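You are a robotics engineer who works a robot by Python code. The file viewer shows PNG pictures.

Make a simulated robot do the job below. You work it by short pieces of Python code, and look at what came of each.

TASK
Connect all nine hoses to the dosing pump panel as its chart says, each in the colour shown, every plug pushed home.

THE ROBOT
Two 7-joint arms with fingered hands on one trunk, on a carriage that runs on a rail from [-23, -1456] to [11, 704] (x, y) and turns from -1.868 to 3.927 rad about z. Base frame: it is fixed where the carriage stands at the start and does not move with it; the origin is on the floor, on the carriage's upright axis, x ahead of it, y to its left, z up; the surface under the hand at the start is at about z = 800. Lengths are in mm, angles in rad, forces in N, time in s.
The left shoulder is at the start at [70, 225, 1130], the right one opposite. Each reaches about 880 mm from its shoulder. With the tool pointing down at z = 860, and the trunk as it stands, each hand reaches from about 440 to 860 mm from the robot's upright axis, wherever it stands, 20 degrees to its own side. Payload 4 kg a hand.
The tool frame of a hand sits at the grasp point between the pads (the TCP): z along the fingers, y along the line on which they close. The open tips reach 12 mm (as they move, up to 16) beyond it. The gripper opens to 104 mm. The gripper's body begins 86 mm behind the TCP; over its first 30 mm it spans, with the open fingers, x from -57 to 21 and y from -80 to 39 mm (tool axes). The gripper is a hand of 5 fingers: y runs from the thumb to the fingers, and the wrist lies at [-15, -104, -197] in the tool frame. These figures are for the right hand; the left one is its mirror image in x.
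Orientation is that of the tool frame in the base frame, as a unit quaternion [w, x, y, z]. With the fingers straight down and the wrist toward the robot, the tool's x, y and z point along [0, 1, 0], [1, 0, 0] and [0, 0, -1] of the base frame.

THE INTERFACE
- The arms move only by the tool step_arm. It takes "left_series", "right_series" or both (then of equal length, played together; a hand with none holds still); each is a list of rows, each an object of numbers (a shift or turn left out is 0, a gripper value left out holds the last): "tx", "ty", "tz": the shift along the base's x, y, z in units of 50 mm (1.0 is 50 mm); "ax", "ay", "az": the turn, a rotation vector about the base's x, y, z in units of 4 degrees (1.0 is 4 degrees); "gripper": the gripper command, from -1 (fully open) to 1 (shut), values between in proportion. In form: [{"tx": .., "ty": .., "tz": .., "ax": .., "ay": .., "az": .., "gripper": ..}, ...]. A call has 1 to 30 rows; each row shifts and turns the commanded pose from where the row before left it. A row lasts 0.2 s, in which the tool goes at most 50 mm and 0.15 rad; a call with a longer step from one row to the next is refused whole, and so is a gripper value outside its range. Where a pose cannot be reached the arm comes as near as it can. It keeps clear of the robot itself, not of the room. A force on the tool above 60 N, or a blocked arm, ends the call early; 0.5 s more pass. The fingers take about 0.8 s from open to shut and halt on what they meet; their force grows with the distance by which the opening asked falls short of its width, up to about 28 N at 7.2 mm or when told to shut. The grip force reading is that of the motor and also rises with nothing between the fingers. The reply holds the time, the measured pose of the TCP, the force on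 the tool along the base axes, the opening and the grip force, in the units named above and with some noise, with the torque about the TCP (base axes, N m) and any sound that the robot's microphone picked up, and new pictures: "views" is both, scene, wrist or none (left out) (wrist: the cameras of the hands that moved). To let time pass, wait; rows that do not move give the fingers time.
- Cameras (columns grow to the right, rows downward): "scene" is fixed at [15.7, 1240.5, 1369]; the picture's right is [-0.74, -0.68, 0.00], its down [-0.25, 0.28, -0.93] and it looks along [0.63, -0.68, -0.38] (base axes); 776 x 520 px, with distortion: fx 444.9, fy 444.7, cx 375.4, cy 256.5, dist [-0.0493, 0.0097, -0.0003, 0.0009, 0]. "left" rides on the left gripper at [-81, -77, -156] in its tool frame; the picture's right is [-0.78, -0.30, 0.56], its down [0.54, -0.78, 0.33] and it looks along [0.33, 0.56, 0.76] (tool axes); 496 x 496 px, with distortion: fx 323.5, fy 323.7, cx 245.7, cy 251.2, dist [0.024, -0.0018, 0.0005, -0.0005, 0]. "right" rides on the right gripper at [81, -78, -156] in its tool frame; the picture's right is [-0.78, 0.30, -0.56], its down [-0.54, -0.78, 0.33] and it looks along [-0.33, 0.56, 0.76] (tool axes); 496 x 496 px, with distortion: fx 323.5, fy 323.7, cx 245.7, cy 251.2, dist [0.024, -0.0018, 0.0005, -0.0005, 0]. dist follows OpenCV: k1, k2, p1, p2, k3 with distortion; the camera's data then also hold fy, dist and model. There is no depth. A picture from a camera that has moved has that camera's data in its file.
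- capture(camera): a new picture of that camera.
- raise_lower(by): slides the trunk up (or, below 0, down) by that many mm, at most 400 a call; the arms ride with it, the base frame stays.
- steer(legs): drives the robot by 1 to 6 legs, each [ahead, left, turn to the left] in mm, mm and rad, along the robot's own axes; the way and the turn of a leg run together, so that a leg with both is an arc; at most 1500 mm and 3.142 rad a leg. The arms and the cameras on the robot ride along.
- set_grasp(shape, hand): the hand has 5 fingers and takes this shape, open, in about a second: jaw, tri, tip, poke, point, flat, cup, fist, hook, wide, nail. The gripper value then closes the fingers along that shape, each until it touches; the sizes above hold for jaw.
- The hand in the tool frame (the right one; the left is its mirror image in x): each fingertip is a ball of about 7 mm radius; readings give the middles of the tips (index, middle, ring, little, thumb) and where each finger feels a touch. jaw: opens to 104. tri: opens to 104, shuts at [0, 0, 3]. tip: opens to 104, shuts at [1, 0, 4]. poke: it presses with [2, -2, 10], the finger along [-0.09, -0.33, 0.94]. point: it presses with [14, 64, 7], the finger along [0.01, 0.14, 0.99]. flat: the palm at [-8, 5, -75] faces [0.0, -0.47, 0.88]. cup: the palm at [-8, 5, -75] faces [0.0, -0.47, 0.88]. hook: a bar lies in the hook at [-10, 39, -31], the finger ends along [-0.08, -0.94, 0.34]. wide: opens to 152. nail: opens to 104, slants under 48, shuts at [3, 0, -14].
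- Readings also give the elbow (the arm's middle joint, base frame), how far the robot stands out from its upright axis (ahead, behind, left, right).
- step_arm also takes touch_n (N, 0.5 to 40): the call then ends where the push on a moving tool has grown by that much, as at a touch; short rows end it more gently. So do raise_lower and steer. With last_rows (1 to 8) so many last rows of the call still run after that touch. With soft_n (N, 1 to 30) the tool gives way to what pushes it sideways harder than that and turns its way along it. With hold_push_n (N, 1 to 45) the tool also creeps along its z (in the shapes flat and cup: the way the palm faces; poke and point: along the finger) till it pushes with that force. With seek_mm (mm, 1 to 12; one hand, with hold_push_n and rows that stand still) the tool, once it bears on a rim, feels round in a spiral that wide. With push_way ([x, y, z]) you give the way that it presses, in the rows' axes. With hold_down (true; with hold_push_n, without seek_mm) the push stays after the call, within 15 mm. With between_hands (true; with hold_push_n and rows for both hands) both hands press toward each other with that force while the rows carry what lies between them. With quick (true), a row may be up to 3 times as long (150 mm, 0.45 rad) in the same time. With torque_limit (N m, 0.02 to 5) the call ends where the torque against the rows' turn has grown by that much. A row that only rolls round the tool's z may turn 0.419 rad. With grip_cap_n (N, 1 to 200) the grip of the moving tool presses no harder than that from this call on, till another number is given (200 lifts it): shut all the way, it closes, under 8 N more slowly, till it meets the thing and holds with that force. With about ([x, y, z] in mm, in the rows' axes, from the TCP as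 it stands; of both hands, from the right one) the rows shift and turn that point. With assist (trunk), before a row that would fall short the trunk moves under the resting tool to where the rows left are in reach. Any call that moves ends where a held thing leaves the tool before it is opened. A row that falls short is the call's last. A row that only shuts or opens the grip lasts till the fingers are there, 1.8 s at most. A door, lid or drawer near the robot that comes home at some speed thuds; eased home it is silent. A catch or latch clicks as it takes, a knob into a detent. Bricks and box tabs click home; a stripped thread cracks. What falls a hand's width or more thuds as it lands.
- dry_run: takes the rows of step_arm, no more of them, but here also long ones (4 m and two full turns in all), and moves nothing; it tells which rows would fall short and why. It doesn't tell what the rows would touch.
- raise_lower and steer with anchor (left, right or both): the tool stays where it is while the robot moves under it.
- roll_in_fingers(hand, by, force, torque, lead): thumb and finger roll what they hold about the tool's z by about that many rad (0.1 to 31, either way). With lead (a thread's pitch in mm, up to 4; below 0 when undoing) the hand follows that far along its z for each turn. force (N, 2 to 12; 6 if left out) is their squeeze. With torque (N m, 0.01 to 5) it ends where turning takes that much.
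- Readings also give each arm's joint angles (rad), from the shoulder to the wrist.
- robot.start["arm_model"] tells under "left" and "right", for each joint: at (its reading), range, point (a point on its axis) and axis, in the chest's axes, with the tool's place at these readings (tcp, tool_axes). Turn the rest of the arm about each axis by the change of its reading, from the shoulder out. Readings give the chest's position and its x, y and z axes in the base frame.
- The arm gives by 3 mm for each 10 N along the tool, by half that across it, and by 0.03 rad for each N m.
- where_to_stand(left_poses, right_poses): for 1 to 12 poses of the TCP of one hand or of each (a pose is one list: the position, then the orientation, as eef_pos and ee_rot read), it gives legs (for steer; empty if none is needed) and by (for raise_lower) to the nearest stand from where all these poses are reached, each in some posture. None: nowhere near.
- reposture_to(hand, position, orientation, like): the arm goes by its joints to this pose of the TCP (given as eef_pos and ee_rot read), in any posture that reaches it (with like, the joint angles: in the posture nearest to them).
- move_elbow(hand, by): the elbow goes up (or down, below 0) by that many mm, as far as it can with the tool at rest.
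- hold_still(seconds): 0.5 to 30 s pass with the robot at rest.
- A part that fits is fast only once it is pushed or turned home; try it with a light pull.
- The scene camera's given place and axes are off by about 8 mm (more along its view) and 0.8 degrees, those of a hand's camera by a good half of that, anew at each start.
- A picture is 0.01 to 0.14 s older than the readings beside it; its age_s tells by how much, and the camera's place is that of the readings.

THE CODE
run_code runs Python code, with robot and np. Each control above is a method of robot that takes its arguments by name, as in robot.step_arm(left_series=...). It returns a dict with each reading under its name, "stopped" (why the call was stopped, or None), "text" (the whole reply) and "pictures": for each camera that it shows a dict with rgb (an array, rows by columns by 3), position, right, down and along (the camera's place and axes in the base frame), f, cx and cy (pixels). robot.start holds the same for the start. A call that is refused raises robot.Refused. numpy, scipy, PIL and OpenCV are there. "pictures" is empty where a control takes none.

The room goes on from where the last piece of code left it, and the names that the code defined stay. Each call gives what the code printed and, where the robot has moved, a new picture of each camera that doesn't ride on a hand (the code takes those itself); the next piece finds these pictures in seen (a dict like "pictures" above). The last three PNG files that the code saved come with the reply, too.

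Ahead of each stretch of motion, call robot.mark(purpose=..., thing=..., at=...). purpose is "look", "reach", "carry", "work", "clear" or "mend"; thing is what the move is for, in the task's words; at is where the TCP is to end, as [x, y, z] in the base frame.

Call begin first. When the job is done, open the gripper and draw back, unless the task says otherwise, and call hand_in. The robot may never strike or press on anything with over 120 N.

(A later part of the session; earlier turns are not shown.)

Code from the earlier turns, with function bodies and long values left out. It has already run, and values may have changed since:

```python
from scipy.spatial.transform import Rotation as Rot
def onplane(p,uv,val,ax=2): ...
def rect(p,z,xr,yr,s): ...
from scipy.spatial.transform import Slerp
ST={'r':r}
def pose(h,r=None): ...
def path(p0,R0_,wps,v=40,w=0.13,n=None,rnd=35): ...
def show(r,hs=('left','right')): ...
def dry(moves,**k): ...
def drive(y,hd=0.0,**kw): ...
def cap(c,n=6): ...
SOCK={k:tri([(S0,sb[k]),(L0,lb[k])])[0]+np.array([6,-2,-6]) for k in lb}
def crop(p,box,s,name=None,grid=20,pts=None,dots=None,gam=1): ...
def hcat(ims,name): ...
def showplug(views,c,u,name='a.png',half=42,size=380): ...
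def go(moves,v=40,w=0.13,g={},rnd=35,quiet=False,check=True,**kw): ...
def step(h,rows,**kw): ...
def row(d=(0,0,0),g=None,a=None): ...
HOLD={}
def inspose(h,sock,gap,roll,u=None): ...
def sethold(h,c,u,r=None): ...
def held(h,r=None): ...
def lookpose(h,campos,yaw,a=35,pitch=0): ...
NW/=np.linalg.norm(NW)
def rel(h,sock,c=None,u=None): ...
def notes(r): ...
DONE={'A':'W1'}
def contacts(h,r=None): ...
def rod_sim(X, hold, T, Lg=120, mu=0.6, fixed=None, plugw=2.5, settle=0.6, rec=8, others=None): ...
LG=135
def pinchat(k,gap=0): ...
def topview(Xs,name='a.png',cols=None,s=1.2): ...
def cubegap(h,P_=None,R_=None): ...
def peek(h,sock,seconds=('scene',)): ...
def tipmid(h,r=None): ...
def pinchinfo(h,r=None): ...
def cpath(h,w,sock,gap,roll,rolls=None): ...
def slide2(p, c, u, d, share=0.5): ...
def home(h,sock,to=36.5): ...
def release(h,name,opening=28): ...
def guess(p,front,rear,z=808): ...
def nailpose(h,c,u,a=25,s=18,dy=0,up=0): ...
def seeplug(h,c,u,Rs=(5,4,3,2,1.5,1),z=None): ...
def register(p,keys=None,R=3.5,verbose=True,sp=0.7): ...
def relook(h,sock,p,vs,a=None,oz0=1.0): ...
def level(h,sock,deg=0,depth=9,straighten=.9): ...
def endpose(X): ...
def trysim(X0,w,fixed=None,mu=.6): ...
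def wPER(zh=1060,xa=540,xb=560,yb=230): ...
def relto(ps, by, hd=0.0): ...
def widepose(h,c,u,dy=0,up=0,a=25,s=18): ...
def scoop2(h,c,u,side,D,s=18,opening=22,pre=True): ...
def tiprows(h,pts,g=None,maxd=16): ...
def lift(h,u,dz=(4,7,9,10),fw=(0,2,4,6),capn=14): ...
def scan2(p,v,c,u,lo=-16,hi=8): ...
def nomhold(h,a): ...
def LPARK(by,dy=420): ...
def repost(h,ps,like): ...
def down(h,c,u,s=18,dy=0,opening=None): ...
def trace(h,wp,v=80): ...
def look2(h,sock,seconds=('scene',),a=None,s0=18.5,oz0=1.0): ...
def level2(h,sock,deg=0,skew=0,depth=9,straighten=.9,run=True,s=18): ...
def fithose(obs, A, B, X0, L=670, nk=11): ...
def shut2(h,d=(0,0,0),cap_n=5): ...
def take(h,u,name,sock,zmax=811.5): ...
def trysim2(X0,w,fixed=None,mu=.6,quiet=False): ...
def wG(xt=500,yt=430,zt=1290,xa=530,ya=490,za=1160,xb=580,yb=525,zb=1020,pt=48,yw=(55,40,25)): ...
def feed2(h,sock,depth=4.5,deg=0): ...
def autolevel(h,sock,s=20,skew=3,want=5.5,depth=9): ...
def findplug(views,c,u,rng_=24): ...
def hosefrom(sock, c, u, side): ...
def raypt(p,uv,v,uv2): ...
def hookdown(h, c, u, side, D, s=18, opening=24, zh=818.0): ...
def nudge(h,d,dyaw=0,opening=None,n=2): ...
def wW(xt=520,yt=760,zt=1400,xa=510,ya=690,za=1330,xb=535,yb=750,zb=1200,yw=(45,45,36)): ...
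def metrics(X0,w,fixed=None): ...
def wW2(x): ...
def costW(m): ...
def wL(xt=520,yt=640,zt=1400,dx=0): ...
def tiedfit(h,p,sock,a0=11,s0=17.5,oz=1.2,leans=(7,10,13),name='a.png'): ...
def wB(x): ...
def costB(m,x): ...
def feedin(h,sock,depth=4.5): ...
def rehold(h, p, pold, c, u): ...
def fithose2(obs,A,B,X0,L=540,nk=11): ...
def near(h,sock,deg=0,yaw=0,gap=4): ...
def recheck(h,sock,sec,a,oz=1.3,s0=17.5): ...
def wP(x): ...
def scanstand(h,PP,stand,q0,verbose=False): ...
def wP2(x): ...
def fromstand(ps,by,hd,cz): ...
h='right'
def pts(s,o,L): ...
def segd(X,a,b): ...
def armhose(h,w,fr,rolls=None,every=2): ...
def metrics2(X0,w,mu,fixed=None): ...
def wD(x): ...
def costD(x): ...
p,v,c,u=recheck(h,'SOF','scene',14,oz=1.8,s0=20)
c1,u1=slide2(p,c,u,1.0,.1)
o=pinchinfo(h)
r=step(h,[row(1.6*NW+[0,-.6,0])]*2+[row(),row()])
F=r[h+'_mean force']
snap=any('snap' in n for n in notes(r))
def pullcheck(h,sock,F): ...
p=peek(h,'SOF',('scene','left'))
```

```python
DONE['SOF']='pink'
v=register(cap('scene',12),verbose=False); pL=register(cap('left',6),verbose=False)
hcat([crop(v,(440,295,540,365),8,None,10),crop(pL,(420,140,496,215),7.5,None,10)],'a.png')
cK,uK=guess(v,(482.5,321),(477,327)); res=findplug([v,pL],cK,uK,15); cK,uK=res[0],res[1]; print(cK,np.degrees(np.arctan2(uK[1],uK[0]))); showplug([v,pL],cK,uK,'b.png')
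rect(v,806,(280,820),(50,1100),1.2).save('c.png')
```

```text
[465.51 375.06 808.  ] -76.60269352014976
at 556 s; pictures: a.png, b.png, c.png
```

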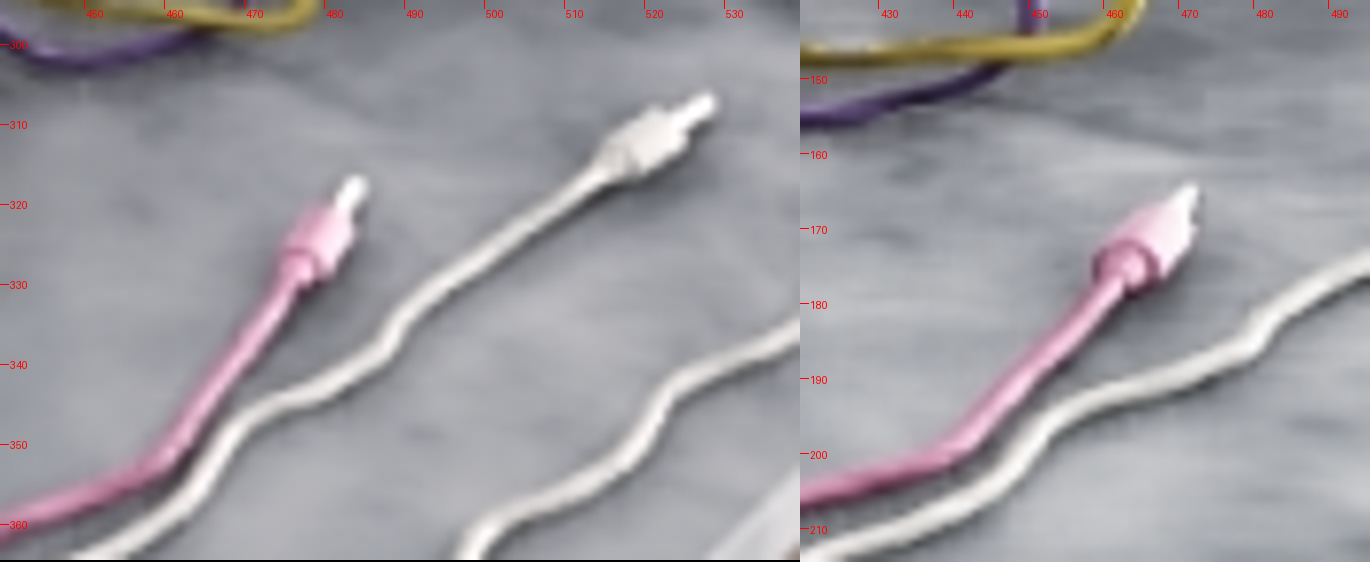

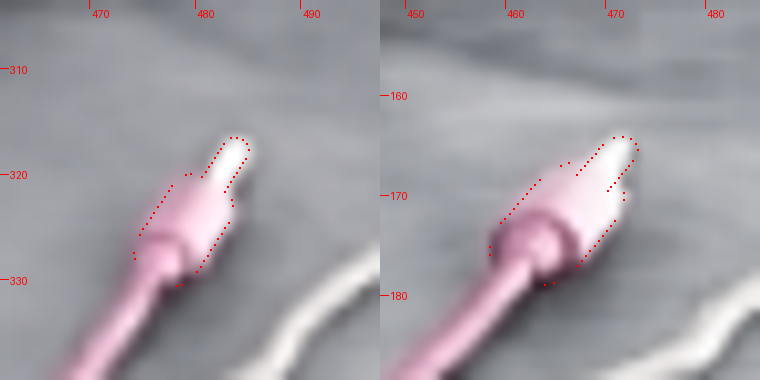

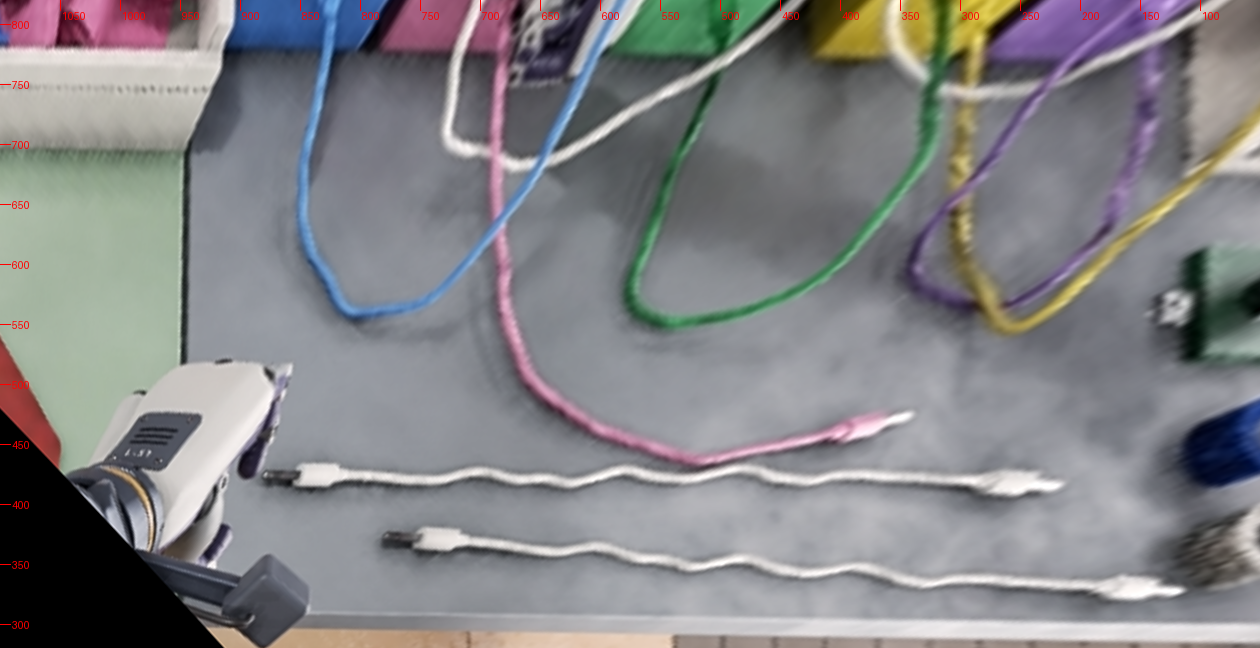

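```python
cK2=cK+[7,2,0]; XK=hosefrom('SOF',cK2,uK,0); XK=rod_sim(XK,lambda t:(cK2+t*np.array([3,-12,28]),uK),.3,LG,.6,fixed=(SOCK['SOF'],NW))[0]; pin=XK[0]-18*uK
eP=[([690,885,1008],0,5),(pinchat('P1I',41),0,0),(pinchat('P1I',0),0,0)]
for w in ([(pin,-77,1),([470,400,920],-72,12),([490,540,1070],-45,24),([530,730,1110],-5,24),([610,860,1060],10,15)]+eP,
          [(pin,-77,1),([470,400,920],-70,12),([490,540,1070],-40,24),([540,740,1110],10,24),([620,870,1060],22,15)]+eP):
    X,fr=trysim2(XK,w,(SOCK['SOF'],NW))
topview([fr[0],fr[10],fr[16],fr[22],X],'b.png')
HOLD['left']=nomhold('left',22)
wpK=[nailpose('left',cK2,uK,25,18,0,0)]+cpath('left',w[:-2],'P1I',-29,12,rolls=[0,0,0,4,10,12]); PP=path(*wpK[0],wpK[1:],v=90,w=.3)
for cz in (1200,1140):
  for by,hd in ((470,0),(520,0),(560,0),(470,.15),(420,.15),(470,.3),(400,.3),(600,-.15)):
        mm,ee,out=scanstand('left',PP,(by,hd,cz),[.6,.3,-1.06,1.9,.1,-1.35,1.6]); j=int(np.argmin([o[2] for o in out])); print(cz,by,hd,'m %.2f e %.0f'%(mm,ee),'at',PP[j][0].round(),out[j][0].round(1),'pick elb',out[0][3][3].round(),'q4 end %.2f'%out[-1][0][3])
```

```text
(array([782., 722., 850.]), -1) yaw max 13.5 end -10.1 | pitch max 29.7 end -25.0 [ -1.  -5.  -4.  -1.  -3.  -9. -10.] [-19. -26. -29. -29. -27. -25. -25.] minx 450 end x 782..782 y max 722
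(array([782., 722., 850.]), -1) yaw max 12.1 end -10.3 | pitch max 29.3 end -25.1 [ -3.  -7.  -5.  -2.  -6.  -4. -10.] [-20. -27. -29. -27. -25. -26. -25.] minx 450 end x 782..782 y max 722
1200 470 0 m 0.07 e 0 at [ 532.  671. 1085.] [ 0.5 -0.2 -0.3  2.3 -0.9 -1.9  1.3] pick elb [216. 744. 894.] q4 end 0.84
1200 520 0 m 0.04 e 0 at [ 532.  671. 1085.] [ 0.5 -0.3 -0.4  2.2 -1.  -2.   1.4] pick elb [244. 758. 904.] q4 end 0.90
1200 560 0 m 0.00 e 0 at [ 553.  744. 1093.] [ 0.6 -0.3 -0.3  2.1 -1.1 -2.   1.5] pick elb [265. 767. 918.] q4 end 0.93
1200 470 0.15 m 0.05 e 0 at [ 532.  671. 1085.] [ 0.5 -0.2 -0.4  2.2 -0.8 -2.   1.4] pick elb [216. 748. 912.] q4 end 0.46
1200 420 0.15 m 0.09 e 1 at [ 532.  671. 1085.] [ 0.5 -0.2 -0.3  2.2 -0.7 -1.9  1.4] pick elb [192. 735. 906.] q4 end 0.13
1200 470 0.3 m 0.00 e 18 at [ 553.  744. 1093.] [ 1.7  0.4 -1.6  1.9  0.8 -2.   3. ] pick elb [205. 746. 927.] q4 end 0.12
1200 400 0.3 m 0.09 e 29 at [769. 885. 972.] [ 1.5  0.  -1.1  0.1  0.7 -1.   1.6] pick elb [176. 728. 920.] q4 end 0.12
1200 600 -0.15 m 0.00 e 0 at [ 553.  744. 1093.] [ 0.6 -0.3 -0.3  2.1 -1.3 -2.   1.5] pick elb [287. 771. 913.] q4 end 1.16
1140 470 0 m 0.00 e 12 at [ 532.  671. 1085.] [ 1.9  0.8 -1.6  2.3  1.  -2.   3. ] pick elb [265. 753. 863.] q4 end 0.84
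1140 520 0 m 0.00 e 29 at [ 513.  598. 1070.] [ 1.8  0.5 -1.6  2.3  0.9 -2.   3. ] pick elb [292. 764. 878.] q4 end 0.91
1140 560 0 m 0.00 e 41 at [ 513.  598. 1070.] [ 1.8  0.4 -1.5  2.2  0.9 -2.   3. ] pick elb [311. 771. 894.] q4 end 0.93
1140 470 0.15 m 0.00 e 3 at [ 532.  671. 1085.] [ 1.9  0.6 -1.6  2.1  1.  -1.9  3. ] pick elb [265. 762. 891.] q4 end 0.47
1140 420 0.15 m 0.03 e 1 at [ 553.  744. 1093.] [ 2.   0.7 -1.8  2.   1.  -1.9  3. ] pick elb [244. 753. 886.] q4 end 0.14
1140 470 0.3 m 0.00 e 17 at [ 553.  744. 1093.] [ 1.9  0.4 -1.7  1.9  1.  -1.9  3. ] pick elb [248. 760. 907.] q4 end 0.12
1140 400 0.3 m 0.09 e 28 at [769. 885. 972.] [ 1.6  0.  -1.1  0.1  0.7 -1.1  1.6] pick elb [221. 748. 901.] q4 end 0.12
1140 600 -0.15 m 0.00 e 61 at [ 497.  528. 1047.] [ 1.7  0.3 -1.6  2.2  0.8 -2.   3. ] pick elb [329. 770. 884.] q4 end 1.16
at 556 s; pictures: b.png
```

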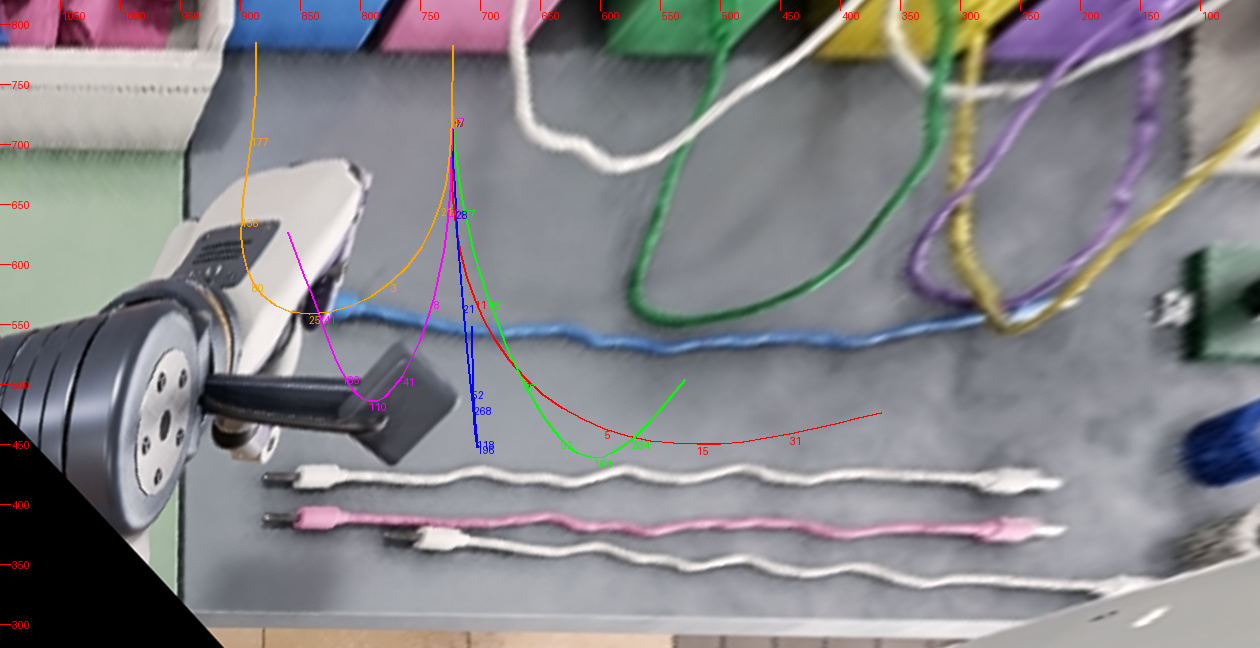

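```python
h='right'; RR=fromstand(lookpose('right',[390,470-227,1320],15),470,0,1200); print(RR[0])
P_,R_=pose(h); up=-R_[:,2]; print(P_,up); Rm=Slerp([0,1],Rot.from_matrix([R_,RR[1]]))(.2).as_matrix()
def tailR():
    P_,R_=pose(h)
    return [(P_+24*up-4*NW,None),(np.array([728,708,905.]),None),(np.array([700,703,1000.]),None),(np.array([640,680,1060.]),Rm),RR]
dry({h:tailR()}); trace(h,tailR())
```

```text
[ 485.42  573.21 1083.65]
[768.8 727.9 840.1] [-0.51 -0.48  0.71]
25 rows: every row is in reach
right fingertips at the last pose, as now bent (base frame): [[491.0, 579.0, 1096.0], [509.0, 545.0, 1127.0], [521.0, 533.0, 1122.0], [530.0, 524.0, 1120.0], [478.0, 558.0, 1097.0]]
[748. 716. 868.] [ 1.55  0.37 -1.79  1.02 -1.91  1.36  0.09] e 0.0 m 0.65 elb [ 516.  421. 1125.] wr [ 636.  711. 1061.]
[719. 706. 935.] [ 1.7   0.44 -1.84  1.23 -1.81  1.45  0.18] e 0.0 m 0.56 elb [ 521.  396. 1175.] wr [ 607.  701. 1128.]
[697. 701. 999.] [ 1.85  0.48 -1.87  1.35 -1.73  1.51  0.18] e 0.0 m 0.50 elb [ 516.  380. 1219.] wr [ 582.  692. 1191.]
[ 668.  691. 1032.] [ 1.93  0.58 -1.86  1.58 -1.78  1.49  0.09] e 0.0 m 0.51 elb [ 515.  341. 1237.] wr [ 545.  660. 1216.]
[ 640.  679. 1057.] [ 1.97  0.69 -1.82  1.77 -1.85  1.48 -0.06] e 0.0 m 0.53 elb [ 514.  302. 1241.] wr [ 513.  622. 1233.]
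[ 620.  666. 1063.] [ 1.94  0.81 -1.74  1.92 -1.94  1.44 -0.24] e 0.0 m 0.57 elb [ 514.  263. 1223.] wr [ 496.  583. 1230.]
[ 601.  653. 1066.] [ 1.86  0.93 -1.64  2.04 -2.01  1.38 -0.47] e 0.0 m 0.48 elb [ 510.  227. 1200.] wr [ 487.  546. 1226.]
[ 582.  640. 1069.] [ 1.77  1.04 -1.52  2.12 -2.03  1.3  -0.73] e 0.0 m 0.39 elb [ 502.  194. 1175.] wr [ 483.  511. 1223.]
[ 563.  627. 1072.] [ 1.66  1.14 -1.39  2.17 -1.98  1.21 -1.02] e 0.0 m 0.34 elb [ 491.  166. 1156.] wr [ 484.  480. 1221.]
[ 544.  613. 1075.] [ 1.56  1.22 -1.27  2.2  -1.87  1.11 -1.33] e 0.0 m 0.32 elb [ 478.  144. 1143.] wr [ 489.  454. 1222.]
[ 524.  600. 1078.] [ 1.5   1.27 -1.19  2.19 -1.72  1.04 -1.66] e 0.0 m 0.32 elb [ 467.  127. 1137.] wr [ 497.  434. 1225.]
[ 505.  587. 1081.] [ 1.43  1.31 -1.1   2.18 -1.54  1.01 -2.01] e 0.0 m 0.33 elb [ 460.  118. 1132.] wr [ 505.  420. 1229.]
[ 492.  578. 1083.] [ 1.34  1.3  -0.98  2.16 -1.42  1.05 -2.23] e 0.0 m 0.35 elb [ 459.  117. 1125.] wr [ 510.  414. 1234.]
[ 485.  573. 1084.] [ 1.28  1.29 -0.9   2.15 -1.37  1.08 -2.33] e 0.0 m 0.36 elb [ 460.  119. 1118.] wr [ 512.  412. 1237.]
at 556 s; pictures: scene
```

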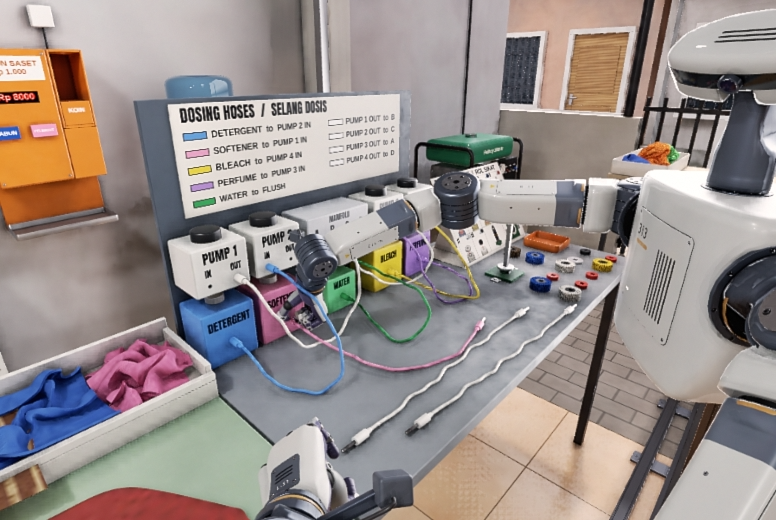

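```python
wp=release(h,'pink hose',22); robot.mark(purpose="clear",thing="pink hose",at=RR[0].round().tolist())
r=go({h:tailR()},rnd=20,w=.145,v=36)
robot.mark(purpose="reach",thing="pink hose",at=[462,390,818])
r=robot.raise_lower(by=60); ST['r']=r; r=drive(470,0.); show(r,('left','right'))
pR=register(cap('right',4)); pL=register(cap('left',4)); hcat([crop(pL,(0,0,496,496),1.5,None,50),crop(pR,(0,0,496,496),1.5,None,50)],'a.png')
h='left'; res=findplug([pR],cK,uK,6); c,u=res[0],res[1]; print(c,np.degrees(np.arctan2(u[1],u[0])))
tg=nailpose(h,c,u,25,18,3,24); wp=[(tg[0]+[-5,60,130],tg[1]),(tg[0]+[0,5,45],tg[1]),tg]; dry({h:wp}); trace(h,wp)
```

```text
right [ 484.  572. 1085.] F [-0.9  0.6  0. ] w 22.5 gf 0.1 q [ 2.1   1.35 -1.82  2.17 -1.25  0.88 -2.38] elb [ 446.  101. 1180.]
  | right joints allow a turn about the tool's z of: [5.76, -0.349]
  err [-1.42 -1.21  1.35] 0.35
[[-0.9350637133340737, -1.1986255031423239, -0.599]] [6.6, 470.5, -0.002]
left [543.9 726.4 998.5] F [-0.1 -0.3  0.8] w 24.3 gf 0.1 q [ 0.61  0.53  0.06  1.38  1.67 -1.77 -0.53] elb [262. 864. 972.]
right [ 457.2  284.3 1144.2] F [-0.7  0.   0.1] w 22.5 gf 0.0 q [ 2.1   1.35 -1.81  2.17 -1.24  0.88 -2.4 ] elb [ 164.  -81. 1240.]
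  reg right {'C': [-0.1, 0.0], 'D': [-0.2, -0.1], 'P4O': [0.1, 0.0], 'P1I': [0.2, 0.1], 'P2O': [-0.1, -0.0]} [ 0.61  0.26  0.34  2.5  -0.47  1.05]
  reg left {'C': [0.0, 0.0], 'D': [-0.1, -0.0]} [-0.11  0.09 -0.2   0.24  0.13 -0.1 ]
[465.64 375.89 808.  ] -76.60324437284979
15 rows: every row is in reach
left fingertips at the last pose, as now bent (base frame): [[483.0, 398.0, 831.0], [456.0, 416.0, 857.0], [449.0, 433.0, 857.0], [444.0, 445.0, 859.0], [445.0, 390.0, 833.0]]
[536. 701. 994.] [ 0.58  0.85 -0.33  1.55  1.96 -1.31 -0.46] e 0.0 m 0.69 elb [ 218.  945. 1017.] wr [ 523.  896. 1102.]
[521. 651. 985.] [ 0.47  0.88 -0.35  1.84  1.7  -1.06 -0.07] e 0.0 m 0.68 elb [ 193.  953. 1010.] wr [ 475.  833. 1105.]
[506. 600. 975.] [ 0.65  1.04 -0.75  2.07  1.34 -0.76  0.53] e 0.0 m 0.45 elb [ 200.  980. 1061.] wr [ 430.  762. 1109.]
[491. 549. 966.] [ 0.8   0.94 -0.97  2.23  0.81 -0.93  1.19] e 0.0 m 0.29 elb [ 236.  959. 1058.] wr [ 392.  685. 1114.]
[476. 499. 957.] [ 0.96  0.74 -1.21  2.29  0.53 -1.27  1.64] e 0.0 m 0.23 elb [ 296.  910. 1054.] wr [ 361.  603. 1118.]
[463. 450. 939.] [ 1.11  0.51 -1.43  2.23  0.45 -1.54  1.97] e 0.0 m 0.29 elb [ 352.  842. 1066.] wr [ 341.  525. 1111.]
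[464. 411. 886.] [ 0.79  0.34 -1.28  2.08  0.2  -1.58  1.79] e 0.0 m 0.42 elb [313. 789. 974.] wr [ 342.  481. 1060.]
[466. 393. 842.] [ 0.5   0.21 -1.09  1.97 -0.03 -1.5   1.55] e 0.0 m 0.51 elb [244. 749. 908.] wr [ 343.  464. 1015.]
[466. 390. 818.] [ 0.43  0.2  -1.07  1.92 -0.08 -1.43  1.52] e 0.0 m 0.57 elb [225. 744. 898.] wr [343. 461. 991.]
at 566 s; pictures: scene, a.png
```

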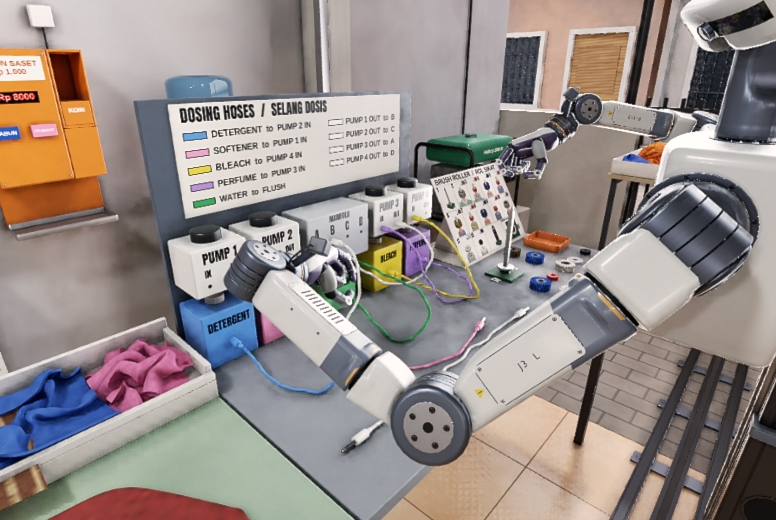

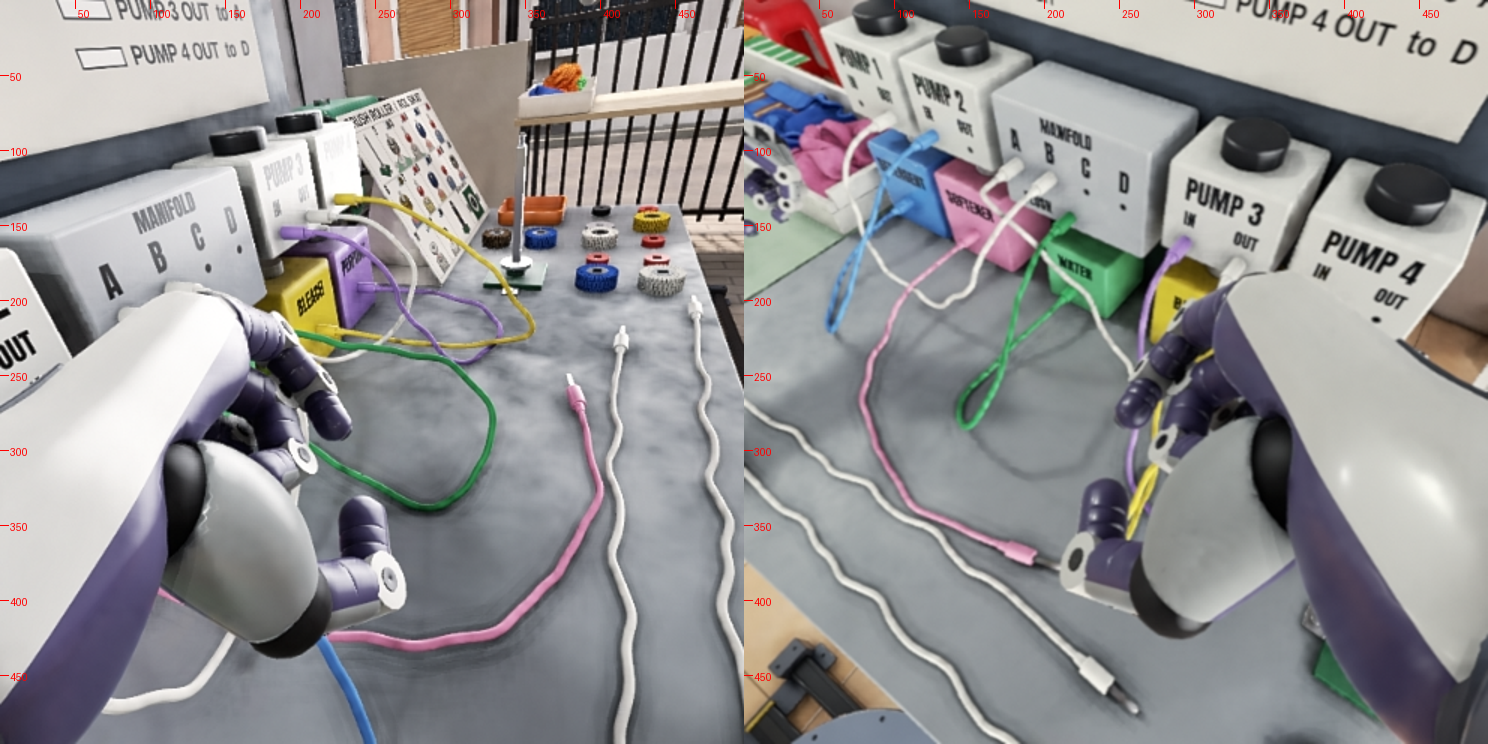

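```python
robot.mark(purpose="reach",thing="pink hose",at=tg[0].round().tolist())
r=go({h:wp},g={h:24}); c,u,p=seeplug(h,c,u); print(tipmid(h))
```

```text
left [466.1 389.9 818.9] F [ 0.9  0.9 -0.3] w 24.3 gf 0.1 q [ 0.38  0.16 -1.02  1.92 -0.11 -1.43  1.45] elb [210. 733. 890.]
  | left joints allow a turn about the tool's z of: [4.363, -0.524]
  err [ 0.17 -0.18  1.27] 0.25
plug [465.42 374.95 808.01] [ 0.23 -0.97  0.  ] yaw -77.0 [0.28] [58] tips [483.72 398.92 831.63] [445.67 389.99 833.62]
[464.69 394.46 832.62]
at 570 s; pictures: scene, a.png
```

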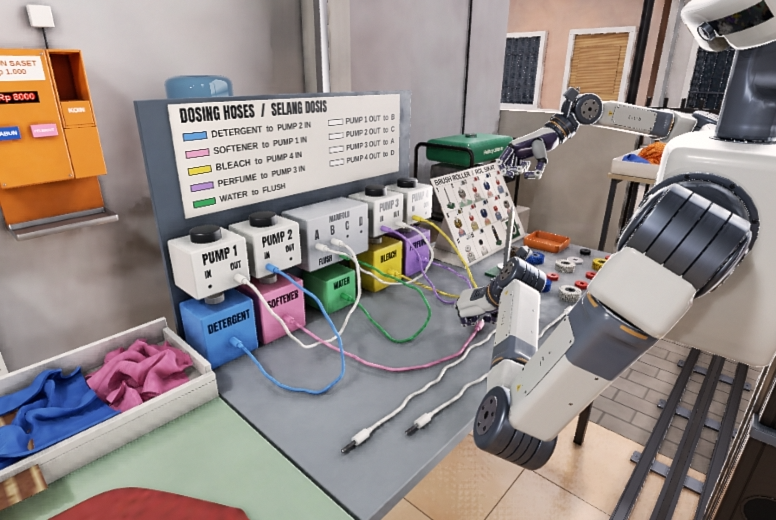

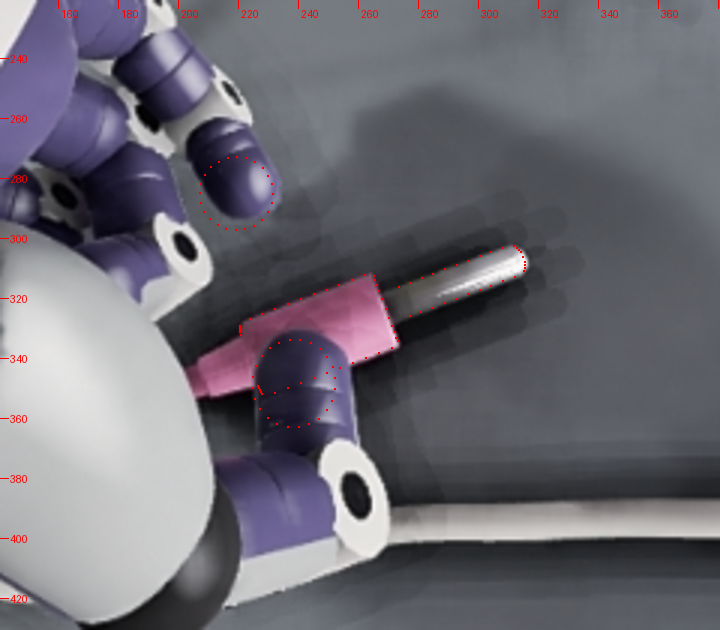

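```python
print(onplane(p,(280,393),804))
b=hookdown(h,c,u,-1,8,18.5); print(b,tipmid(h)); ey=pose(h)[1][:,1]*[1,1,0]
c,u,p=seeplug(h,c+8*ey,u)
```

```text
[427.48 374.16 804.  ]
  tips [490.1 401.1 812.4] [452.  392.2 814.3] touch [None, None, None, None, None] F [0.0, -0.4, 0.0] w 24.3 gf 0.0 []
[469.04 394.8  808.  ] [471.05 396.65 813.32]
plug [471.11 376.76 808.01] [ 0.24 -0.97  0.  ] yaw -76.3 [0.4] [59] tips [490.08 401.12 812.38] [452.03 392.18 814.27]
at 571 s; pictures: scene, a.png
```

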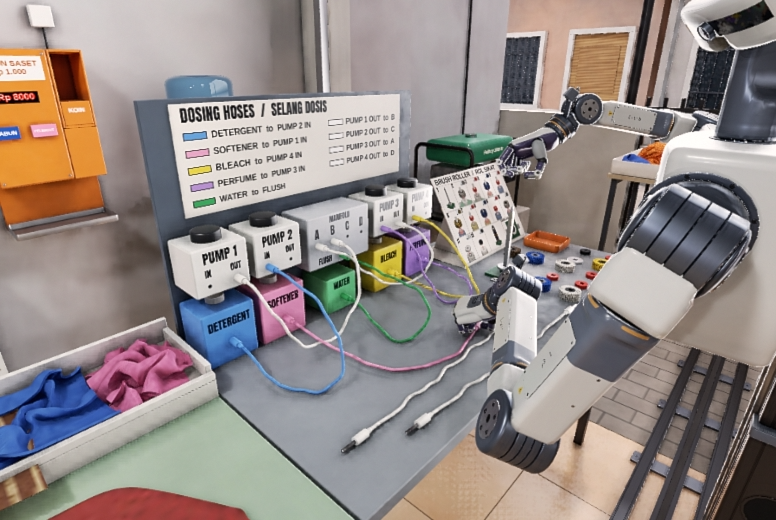

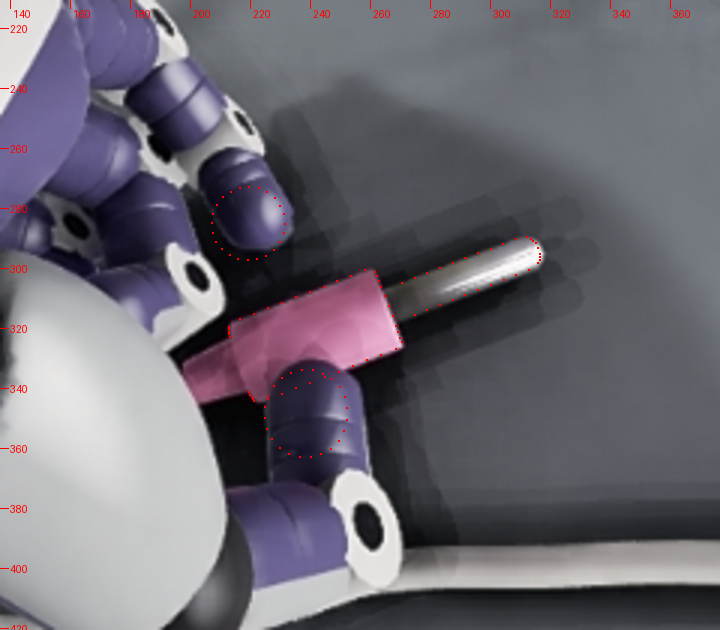

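```python
r=step(h,nudge(h,[2.5,0,-1.5],0)+[row((0,0,-1.6))]*5,touch_n=3); contacts(h); print(tipmid(h)); p=take(h,u,'pink hose','P1I')
```

```text
tips [490.6 399.  807.8] [452.6 388.9 810.4] touch [None, None, None, None, None] F [-1.2, -0.3, 1.7] w 24.3 gf 0.0 ["stopped in row 6 (left hand): the force on the tool changed by as much as was asked; the commanded pose now lies on the row's line, as far along as the tool got"]
[471.6  393.97 809.09]
  tips [482.6 395.9 807.9] [458.7 392.  810.3] touch [[478.4, 394.0, 808.0], None, None, None, [464.1, 390.9, 809.2]] F [-1.0, 0.2, 2.2] w 8.0 gf 5.2 []
 mid [470.65 393.94 809.08]
  tips [487.7 384.8 836. ] [463.7 381.  838.4] touch [[483.9, 383.3, 836.2], None, None, None, [467.7, 380.6, 837.5]] F [0.7, -0.4, -0.2] w 7.1 gf 13.8 []
  alts [(98.7, 23.3, 0.9), (98.7, 23.3, 0.9), (98.7, 23.3, 0.9), (98.7, 23.3, 0.9), (98.7, 23.3, 0.9), (98.7, 23.6, 0.6)]
tip [485.48 335.81 837.58] pitch 1.5 yaw -78.8 | lean,skew,grip,oy,oz [23.35 -1.81 18.72  0.45  0.88]
  pinch: out [-0.2  0.9] tips [ -2.6  10.3 -13.1] [ -2.  -13.9 -15.8] w 7.1 gf 13.8
at 576 s; pictures: scene, a.png
```

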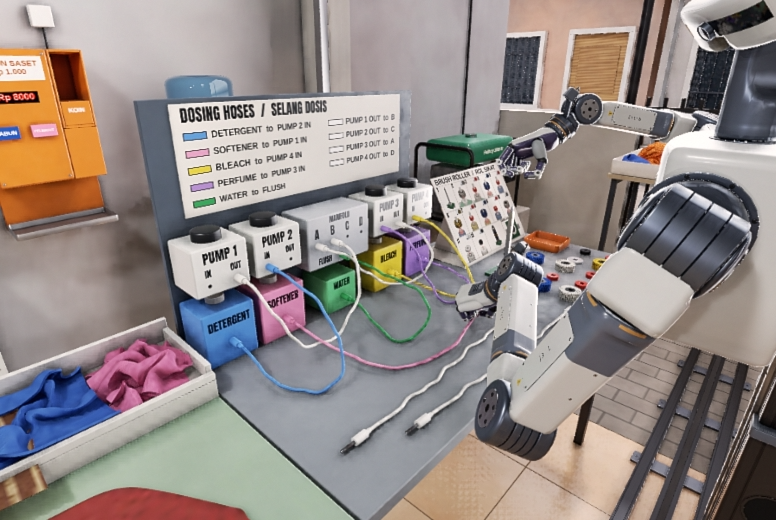

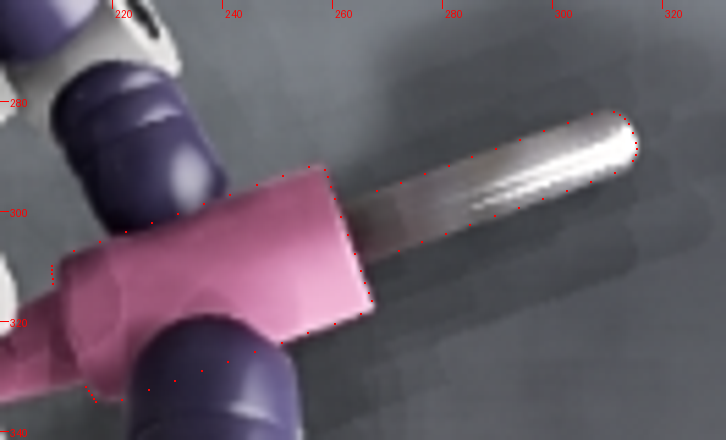

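```python
cL,uL=held(h); pin=cL-18*uL; y_=np.degrees(np.arctan2(uL[1],uL[0]))
w=[(pin,y_,1),([478,395,925],-73,11),([495,530,1055],-48,19),([540,725,1085],-8,17),([615,860,1055],8,12)]+eP
X,fr=trysim2(XK,w,(SOCK['SOF'],NW))
wp=cpath(h,w[1:-2],'P1I',13,12,rolls=[0,3,7,10,12]); dry({h:wp},v=34); trace(h,wp)
```

```text
(array([782., 722., 850.]), -1) yaw max 12.5 end -10.3 | pitch max 31.3 end -25.0 [  0.  -4.  -3.  -1.  -3.  -6. -10.] [-20. -27. -31. -31. -28. -22. -25.] minx 450 end x 782..782 y max 722
25 rows: every row is in reach
left fingertips at the last pose, as now bent (base frame): [[723.0, 899.0, 984.0], [695.0, 894.0, 1023.0], [677.0, 892.0, 1023.0], [664.0, 890.0, 1023.0], [722.0, 876.0, 991.0]]
[479. 384. 860.] [ 0.53  0.21 -1.09  1.96 -0.02 -1.49  1.61] e 0.0 m 0.52 elb [254. 745. 914.] wr [ 351.  461. 1026.]
[483. 406. 926.] [ 0.55  0.22 -1.    2.12 -0.01 -1.61  1.68] e 0.0 m 0.39 elb [261. 751. 920.] wr [ 341.  485. 1080.]
[491. 457. 977.] [ 0.53  0.22 -0.85  2.25 -0.03 -1.77  1.69] e 0.0 m 0.24 elb [258. 754. 918.] wr [ 335.  522. 1125.]
[ 498.  510. 1027.] [ 1.19  0.59 -1.31  2.35  0.46 -1.78  2.43] e 0.0 m 0.17 elb [ 350.  867. 1096.] wr [ 333.  556. 1171.]
[ 512.  575. 1051.] [ 1.38  0.73 -1.39  2.37  0.62 -1.81  2.64] e 0.0 m 0.14 elb [ 338.  906. 1153.] wr [ 341.  588. 1195.]
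[ 528.  645. 1061.] [ 1.51  0.86 -1.47  2.34  0.74 -1.83  2.78] e 0.0 m 0.18 elb [ 315.  936. 1188.] wr [ 362.  620. 1209.]
[ 546.  714. 1070.] [ 1.62  0.95 -1.54  2.25  0.83 -1.84  2.84] e 0.0 m 0.16 elb [ 290.  958. 1210.] wr [ 393.  655. 1222.]
[ 576.  779. 1061.] [ 1.56  1.03 -1.49  2.1   0.83 -1.8   2.77] e 0.0 m 0.21 elb [ 271.  973. 1199.] wr [ 440.  702. 1220.]
[ 612.  841. 1046.] [ 1.48  1.05 -1.42  1.89  0.81 -1.74  2.67] e 0.0 m 0.27 elb [ 264.  977. 1186.] wr [ 491.  753. 1213.]
[ 663.  874. 1015.] [ 1.39  0.97 -1.34  1.6   0.81 -1.6   2.44] e 0.0 m 0.40 elb [ 282.  963. 1168.] wr [ 554.  796. 1193.]
[705. 884. 987.] [ 1.38  0.86 -1.34  1.33  0.84 -1.5   2.24] e 0.0 m 0.50 elb [ 310.  938. 1160.] wr [ 606.  816. 1176.]
[727. 887. 973.] [ 1.4   0.77 -1.36  1.15  0.87 -1.47  2.14] e 0.0 m 0.54 elb [ 331.  915. 1159.] wr [ 637.  820. 1167.]
at 576 s; pictures: scene
```

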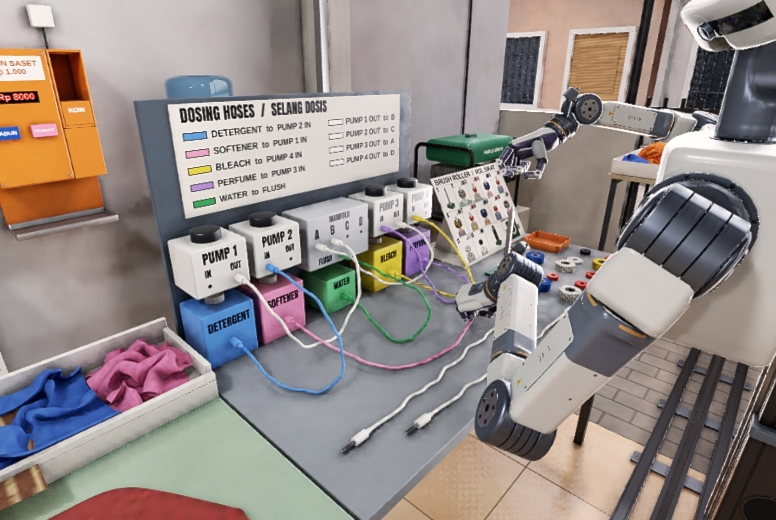

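```python
robot.mark(purpose="carry",thing="pink hose",at=wp[-1][0].round().tolist())
r=go({h:wp},v=34,g={h:0},grip_cap_n=14); pinchinfo(h)
p,vs,c,u,ds=look2(h,'P1I',('scene','right'),a=19,s0=18.7)
```

```text
left [726.3 884.9 971.4] F [ 0.   0.1 -0.2] w 7.0 gf 13.8 q [ 1.35  0.75 -1.27  1.16  0.81 -1.51  2.13] elb [ 331.  912. 1150.]
  | left_touch: [[-3.0, 5.7, -13.2], -, -, -, [-3.2, -8.9, -14.0]]
  | left joints allow a turn about the tool's z of: [1.571, -0.873]
  err [-0.5  -1.75 -1.75] 0.39
  pinch: out [-0.3  1.2] tips [ -2.6  10.3 -13.1] [ -2.  -13.9 -15.8] w 7.0 gf 13.8
  reg left {'P1I': [0.0, 0.0]} [ 0.02  0.44  0.07 -0.01 -0.01  0.05]
[('scene', 0, None), ('right', 5, array([ 0.97, -0.64,  0.54,  2.08, -0.74,  0.29]))]
  alts [(103.3, 21.3, 1.7), (103.2, 21.3, 1.7), (103.2, 21.3, 1.7), (103.2, 21.3, 1.7), (103.2, 21.3, 1.7), (103.2, 21.2, 1.8)]
tip [771.51 886.56 985.57] pitch 2.0 yaw -0.2 | lean,skew,grip,oy,oz [21.3  -1.87 19.32  0.76  1.74]
rel [-12.84  -0.73  -0.9 ] [0.64 1.98]
scan scene 4.9 [ 1  1  1  1  1  1  1  2  4  5  7  8  9 12 18 21 21 20 18 18 19 18 18 16 11]
scan right 5.0 [13 13 13 12 10  9  9 11 15 18 22 26 29 30 29 27 23 19 19 19 19 19 20 25 32]
at 583 s; pictures: scene, a.png
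```

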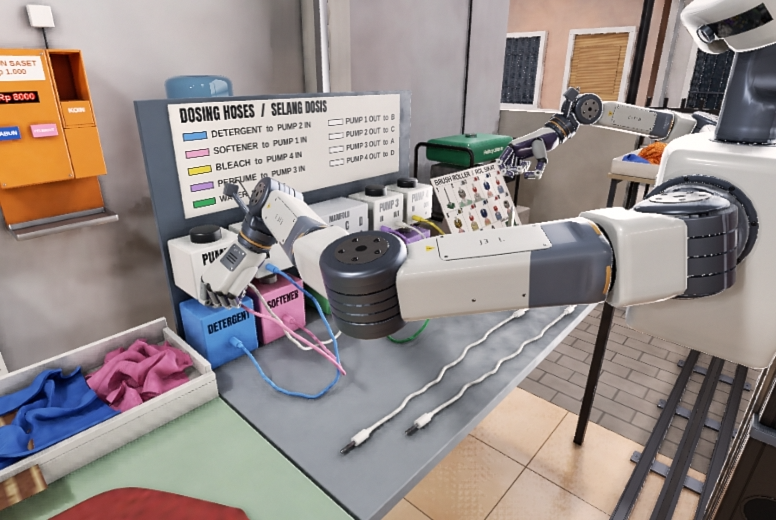

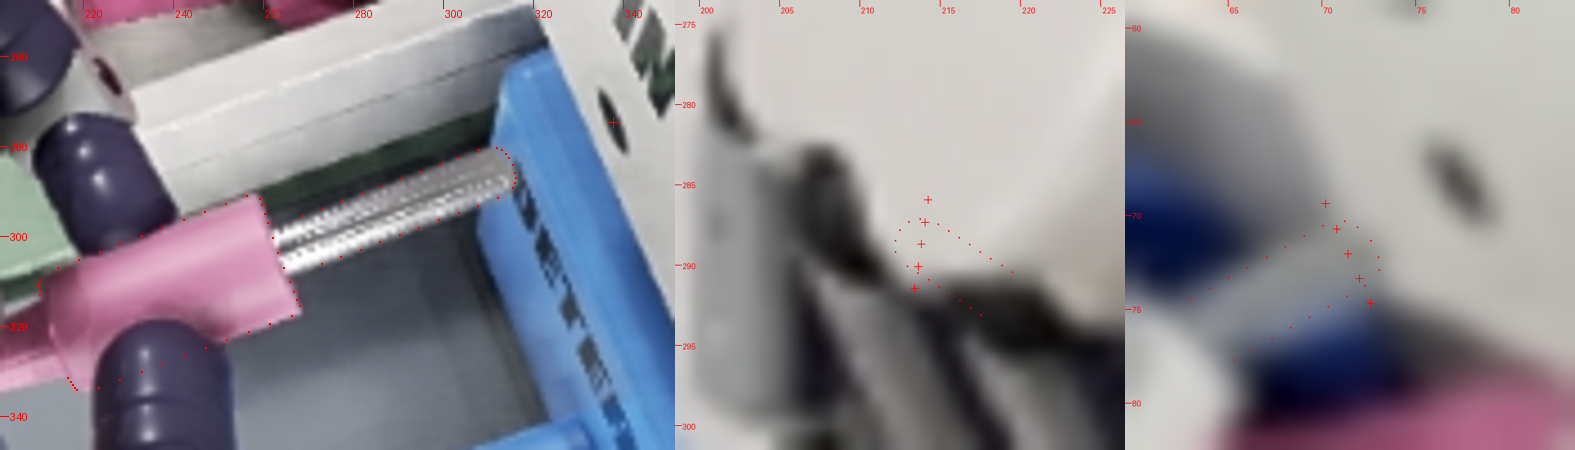

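```python
c1,u1=slide2(p,c,u,.5,.2); sethold(h,c1,u1,p['r'])
robot.mark(purpose="work",thing="pink hose plug into PUMP 1 IN",at=inspose(h,'P1I',-29,12)[0].round().tolist())
near(h,'P1I',0,0); p,v,c,u=recheck(h,'P1I','right',21.5,oz=1.5,s0=19)
```

```text
cube at depth 9.3
at the hole [-4.8  -0.4   0.93] [0.78 1.64]
  reg left {'P1I': [-0.0, -0.0]} [ 0.1  -0.14 -0.01  0.    0.   -0.01]
was [-4.8  -0.4   0.93] [0.78 1.64]
  alts [(94.8, 22.1, 1.5), (94.8, 22.1, 1.5), (94.8, 22.1, 1.5), (94.6, 22.3, 1.5), (94.6, 22.3, 1.5), (94.6, 22.3, 1.5)]
tip [779.49 886.22 987.29] pitch 1.3 yaw -0.0 | lean,skew,grip,oy,oz [22.12 -1.53 19.26  0.69  1.52]
rel [-4.86 -0.96  0.83] [0.84 1.25]
at 585 s; pictures: scene, a.png
```

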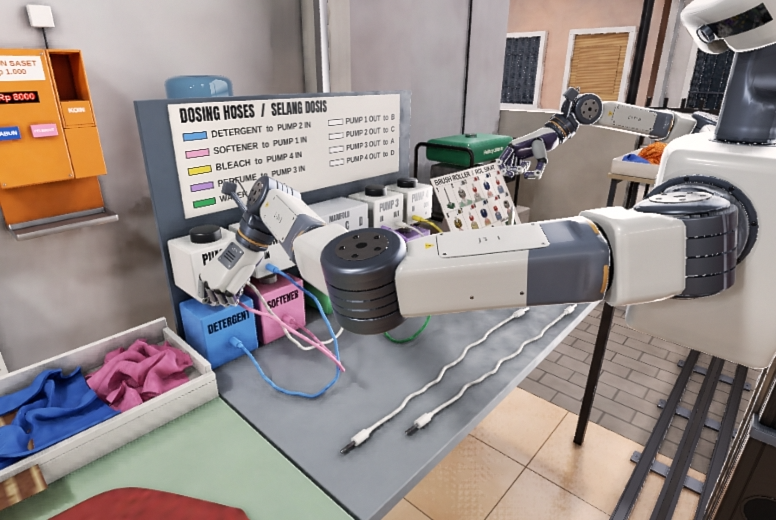

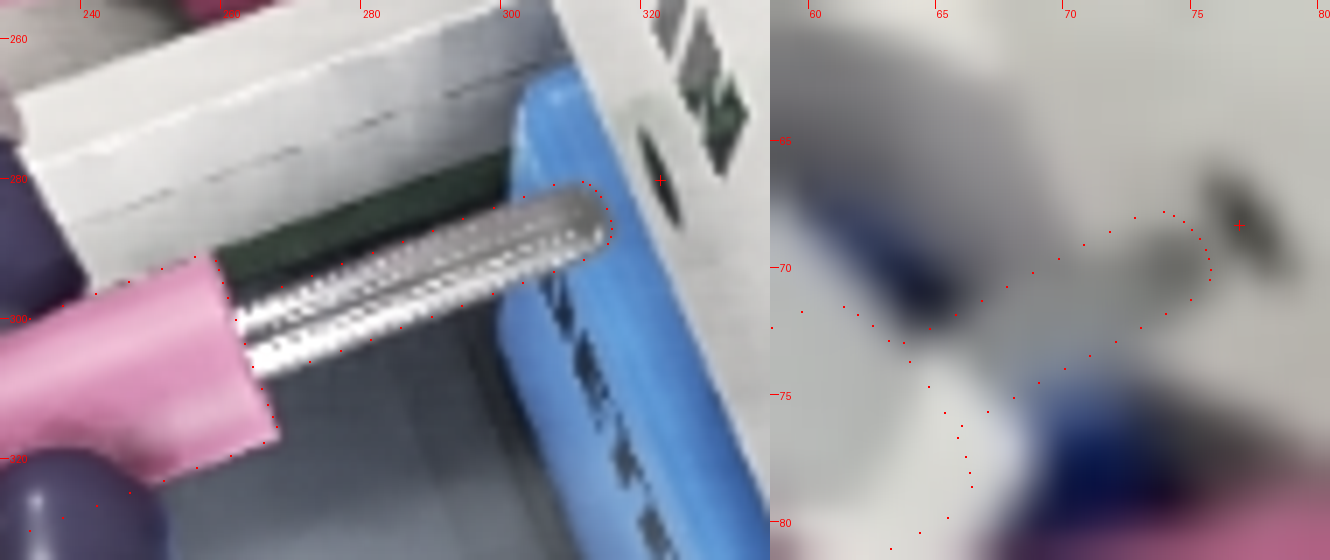

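```python
c1,u1=slide2(p,c,u,.7,.2); sethold(h,c1,u1,p['r'])
r=feedin(h,'P1I',6); 
if not r['stopped'] and r[h+'_ft_force'][0]>-2:
    level2(h,'P1I',0,0,10,s=19); o=pinchinfo(h)
    if o is not None and o<2.6: print(home(h,'P1I'))
p=peek(h,'P1I',('right',))
```

```text
fed [5.02 0.85 0.45] [0.99 0.59] [0.2, -0.2, 0.0] [] cube 9.3
cube along [np.float64(9.3), np.float64(6.8), np.float64(4.3)] at 35: -20.7 lat [-0.   -0.01  0.04]
level [10.83 -0.1   0.16] [-0.    0.01] [-1.2, -1.1, -0.4] cube 3.5 []
  pinch: out [-0.1  1.7] tips [ -2.6  10.3 -13.1] [ -2.1 -13.9 -15. ] w 7.1 gf 14.0
  pinch: out [-0.1  1.7] tips [ -2.6  10.3 -13.1] [ -2.1 -13.9 -15. ] w 7.1 gf 14.0
  pinch: out [0.7 2.7] tips [ -2.6  10.3 -13.1] [ -2.  -12.9 -14.6] w 7.0 gf 24.0
half [19.54 -0.56  2.16] [-8.7, -1.3, -1.7] []
  pinch: out [1.7 2.5] tips [ -2.6  10.3 -13.1] [ -0.7 -13.2 -15.2] w 6.9 gf 23.6
push [33.29  1.06  0.14] [-11.23, -2.37, -0.42] ['heard: snap']
pull [30.11 -0.57  0.76] [7.23, -0.32, -1.27] []
True
at 591 s; pictures: scene, a.png
```

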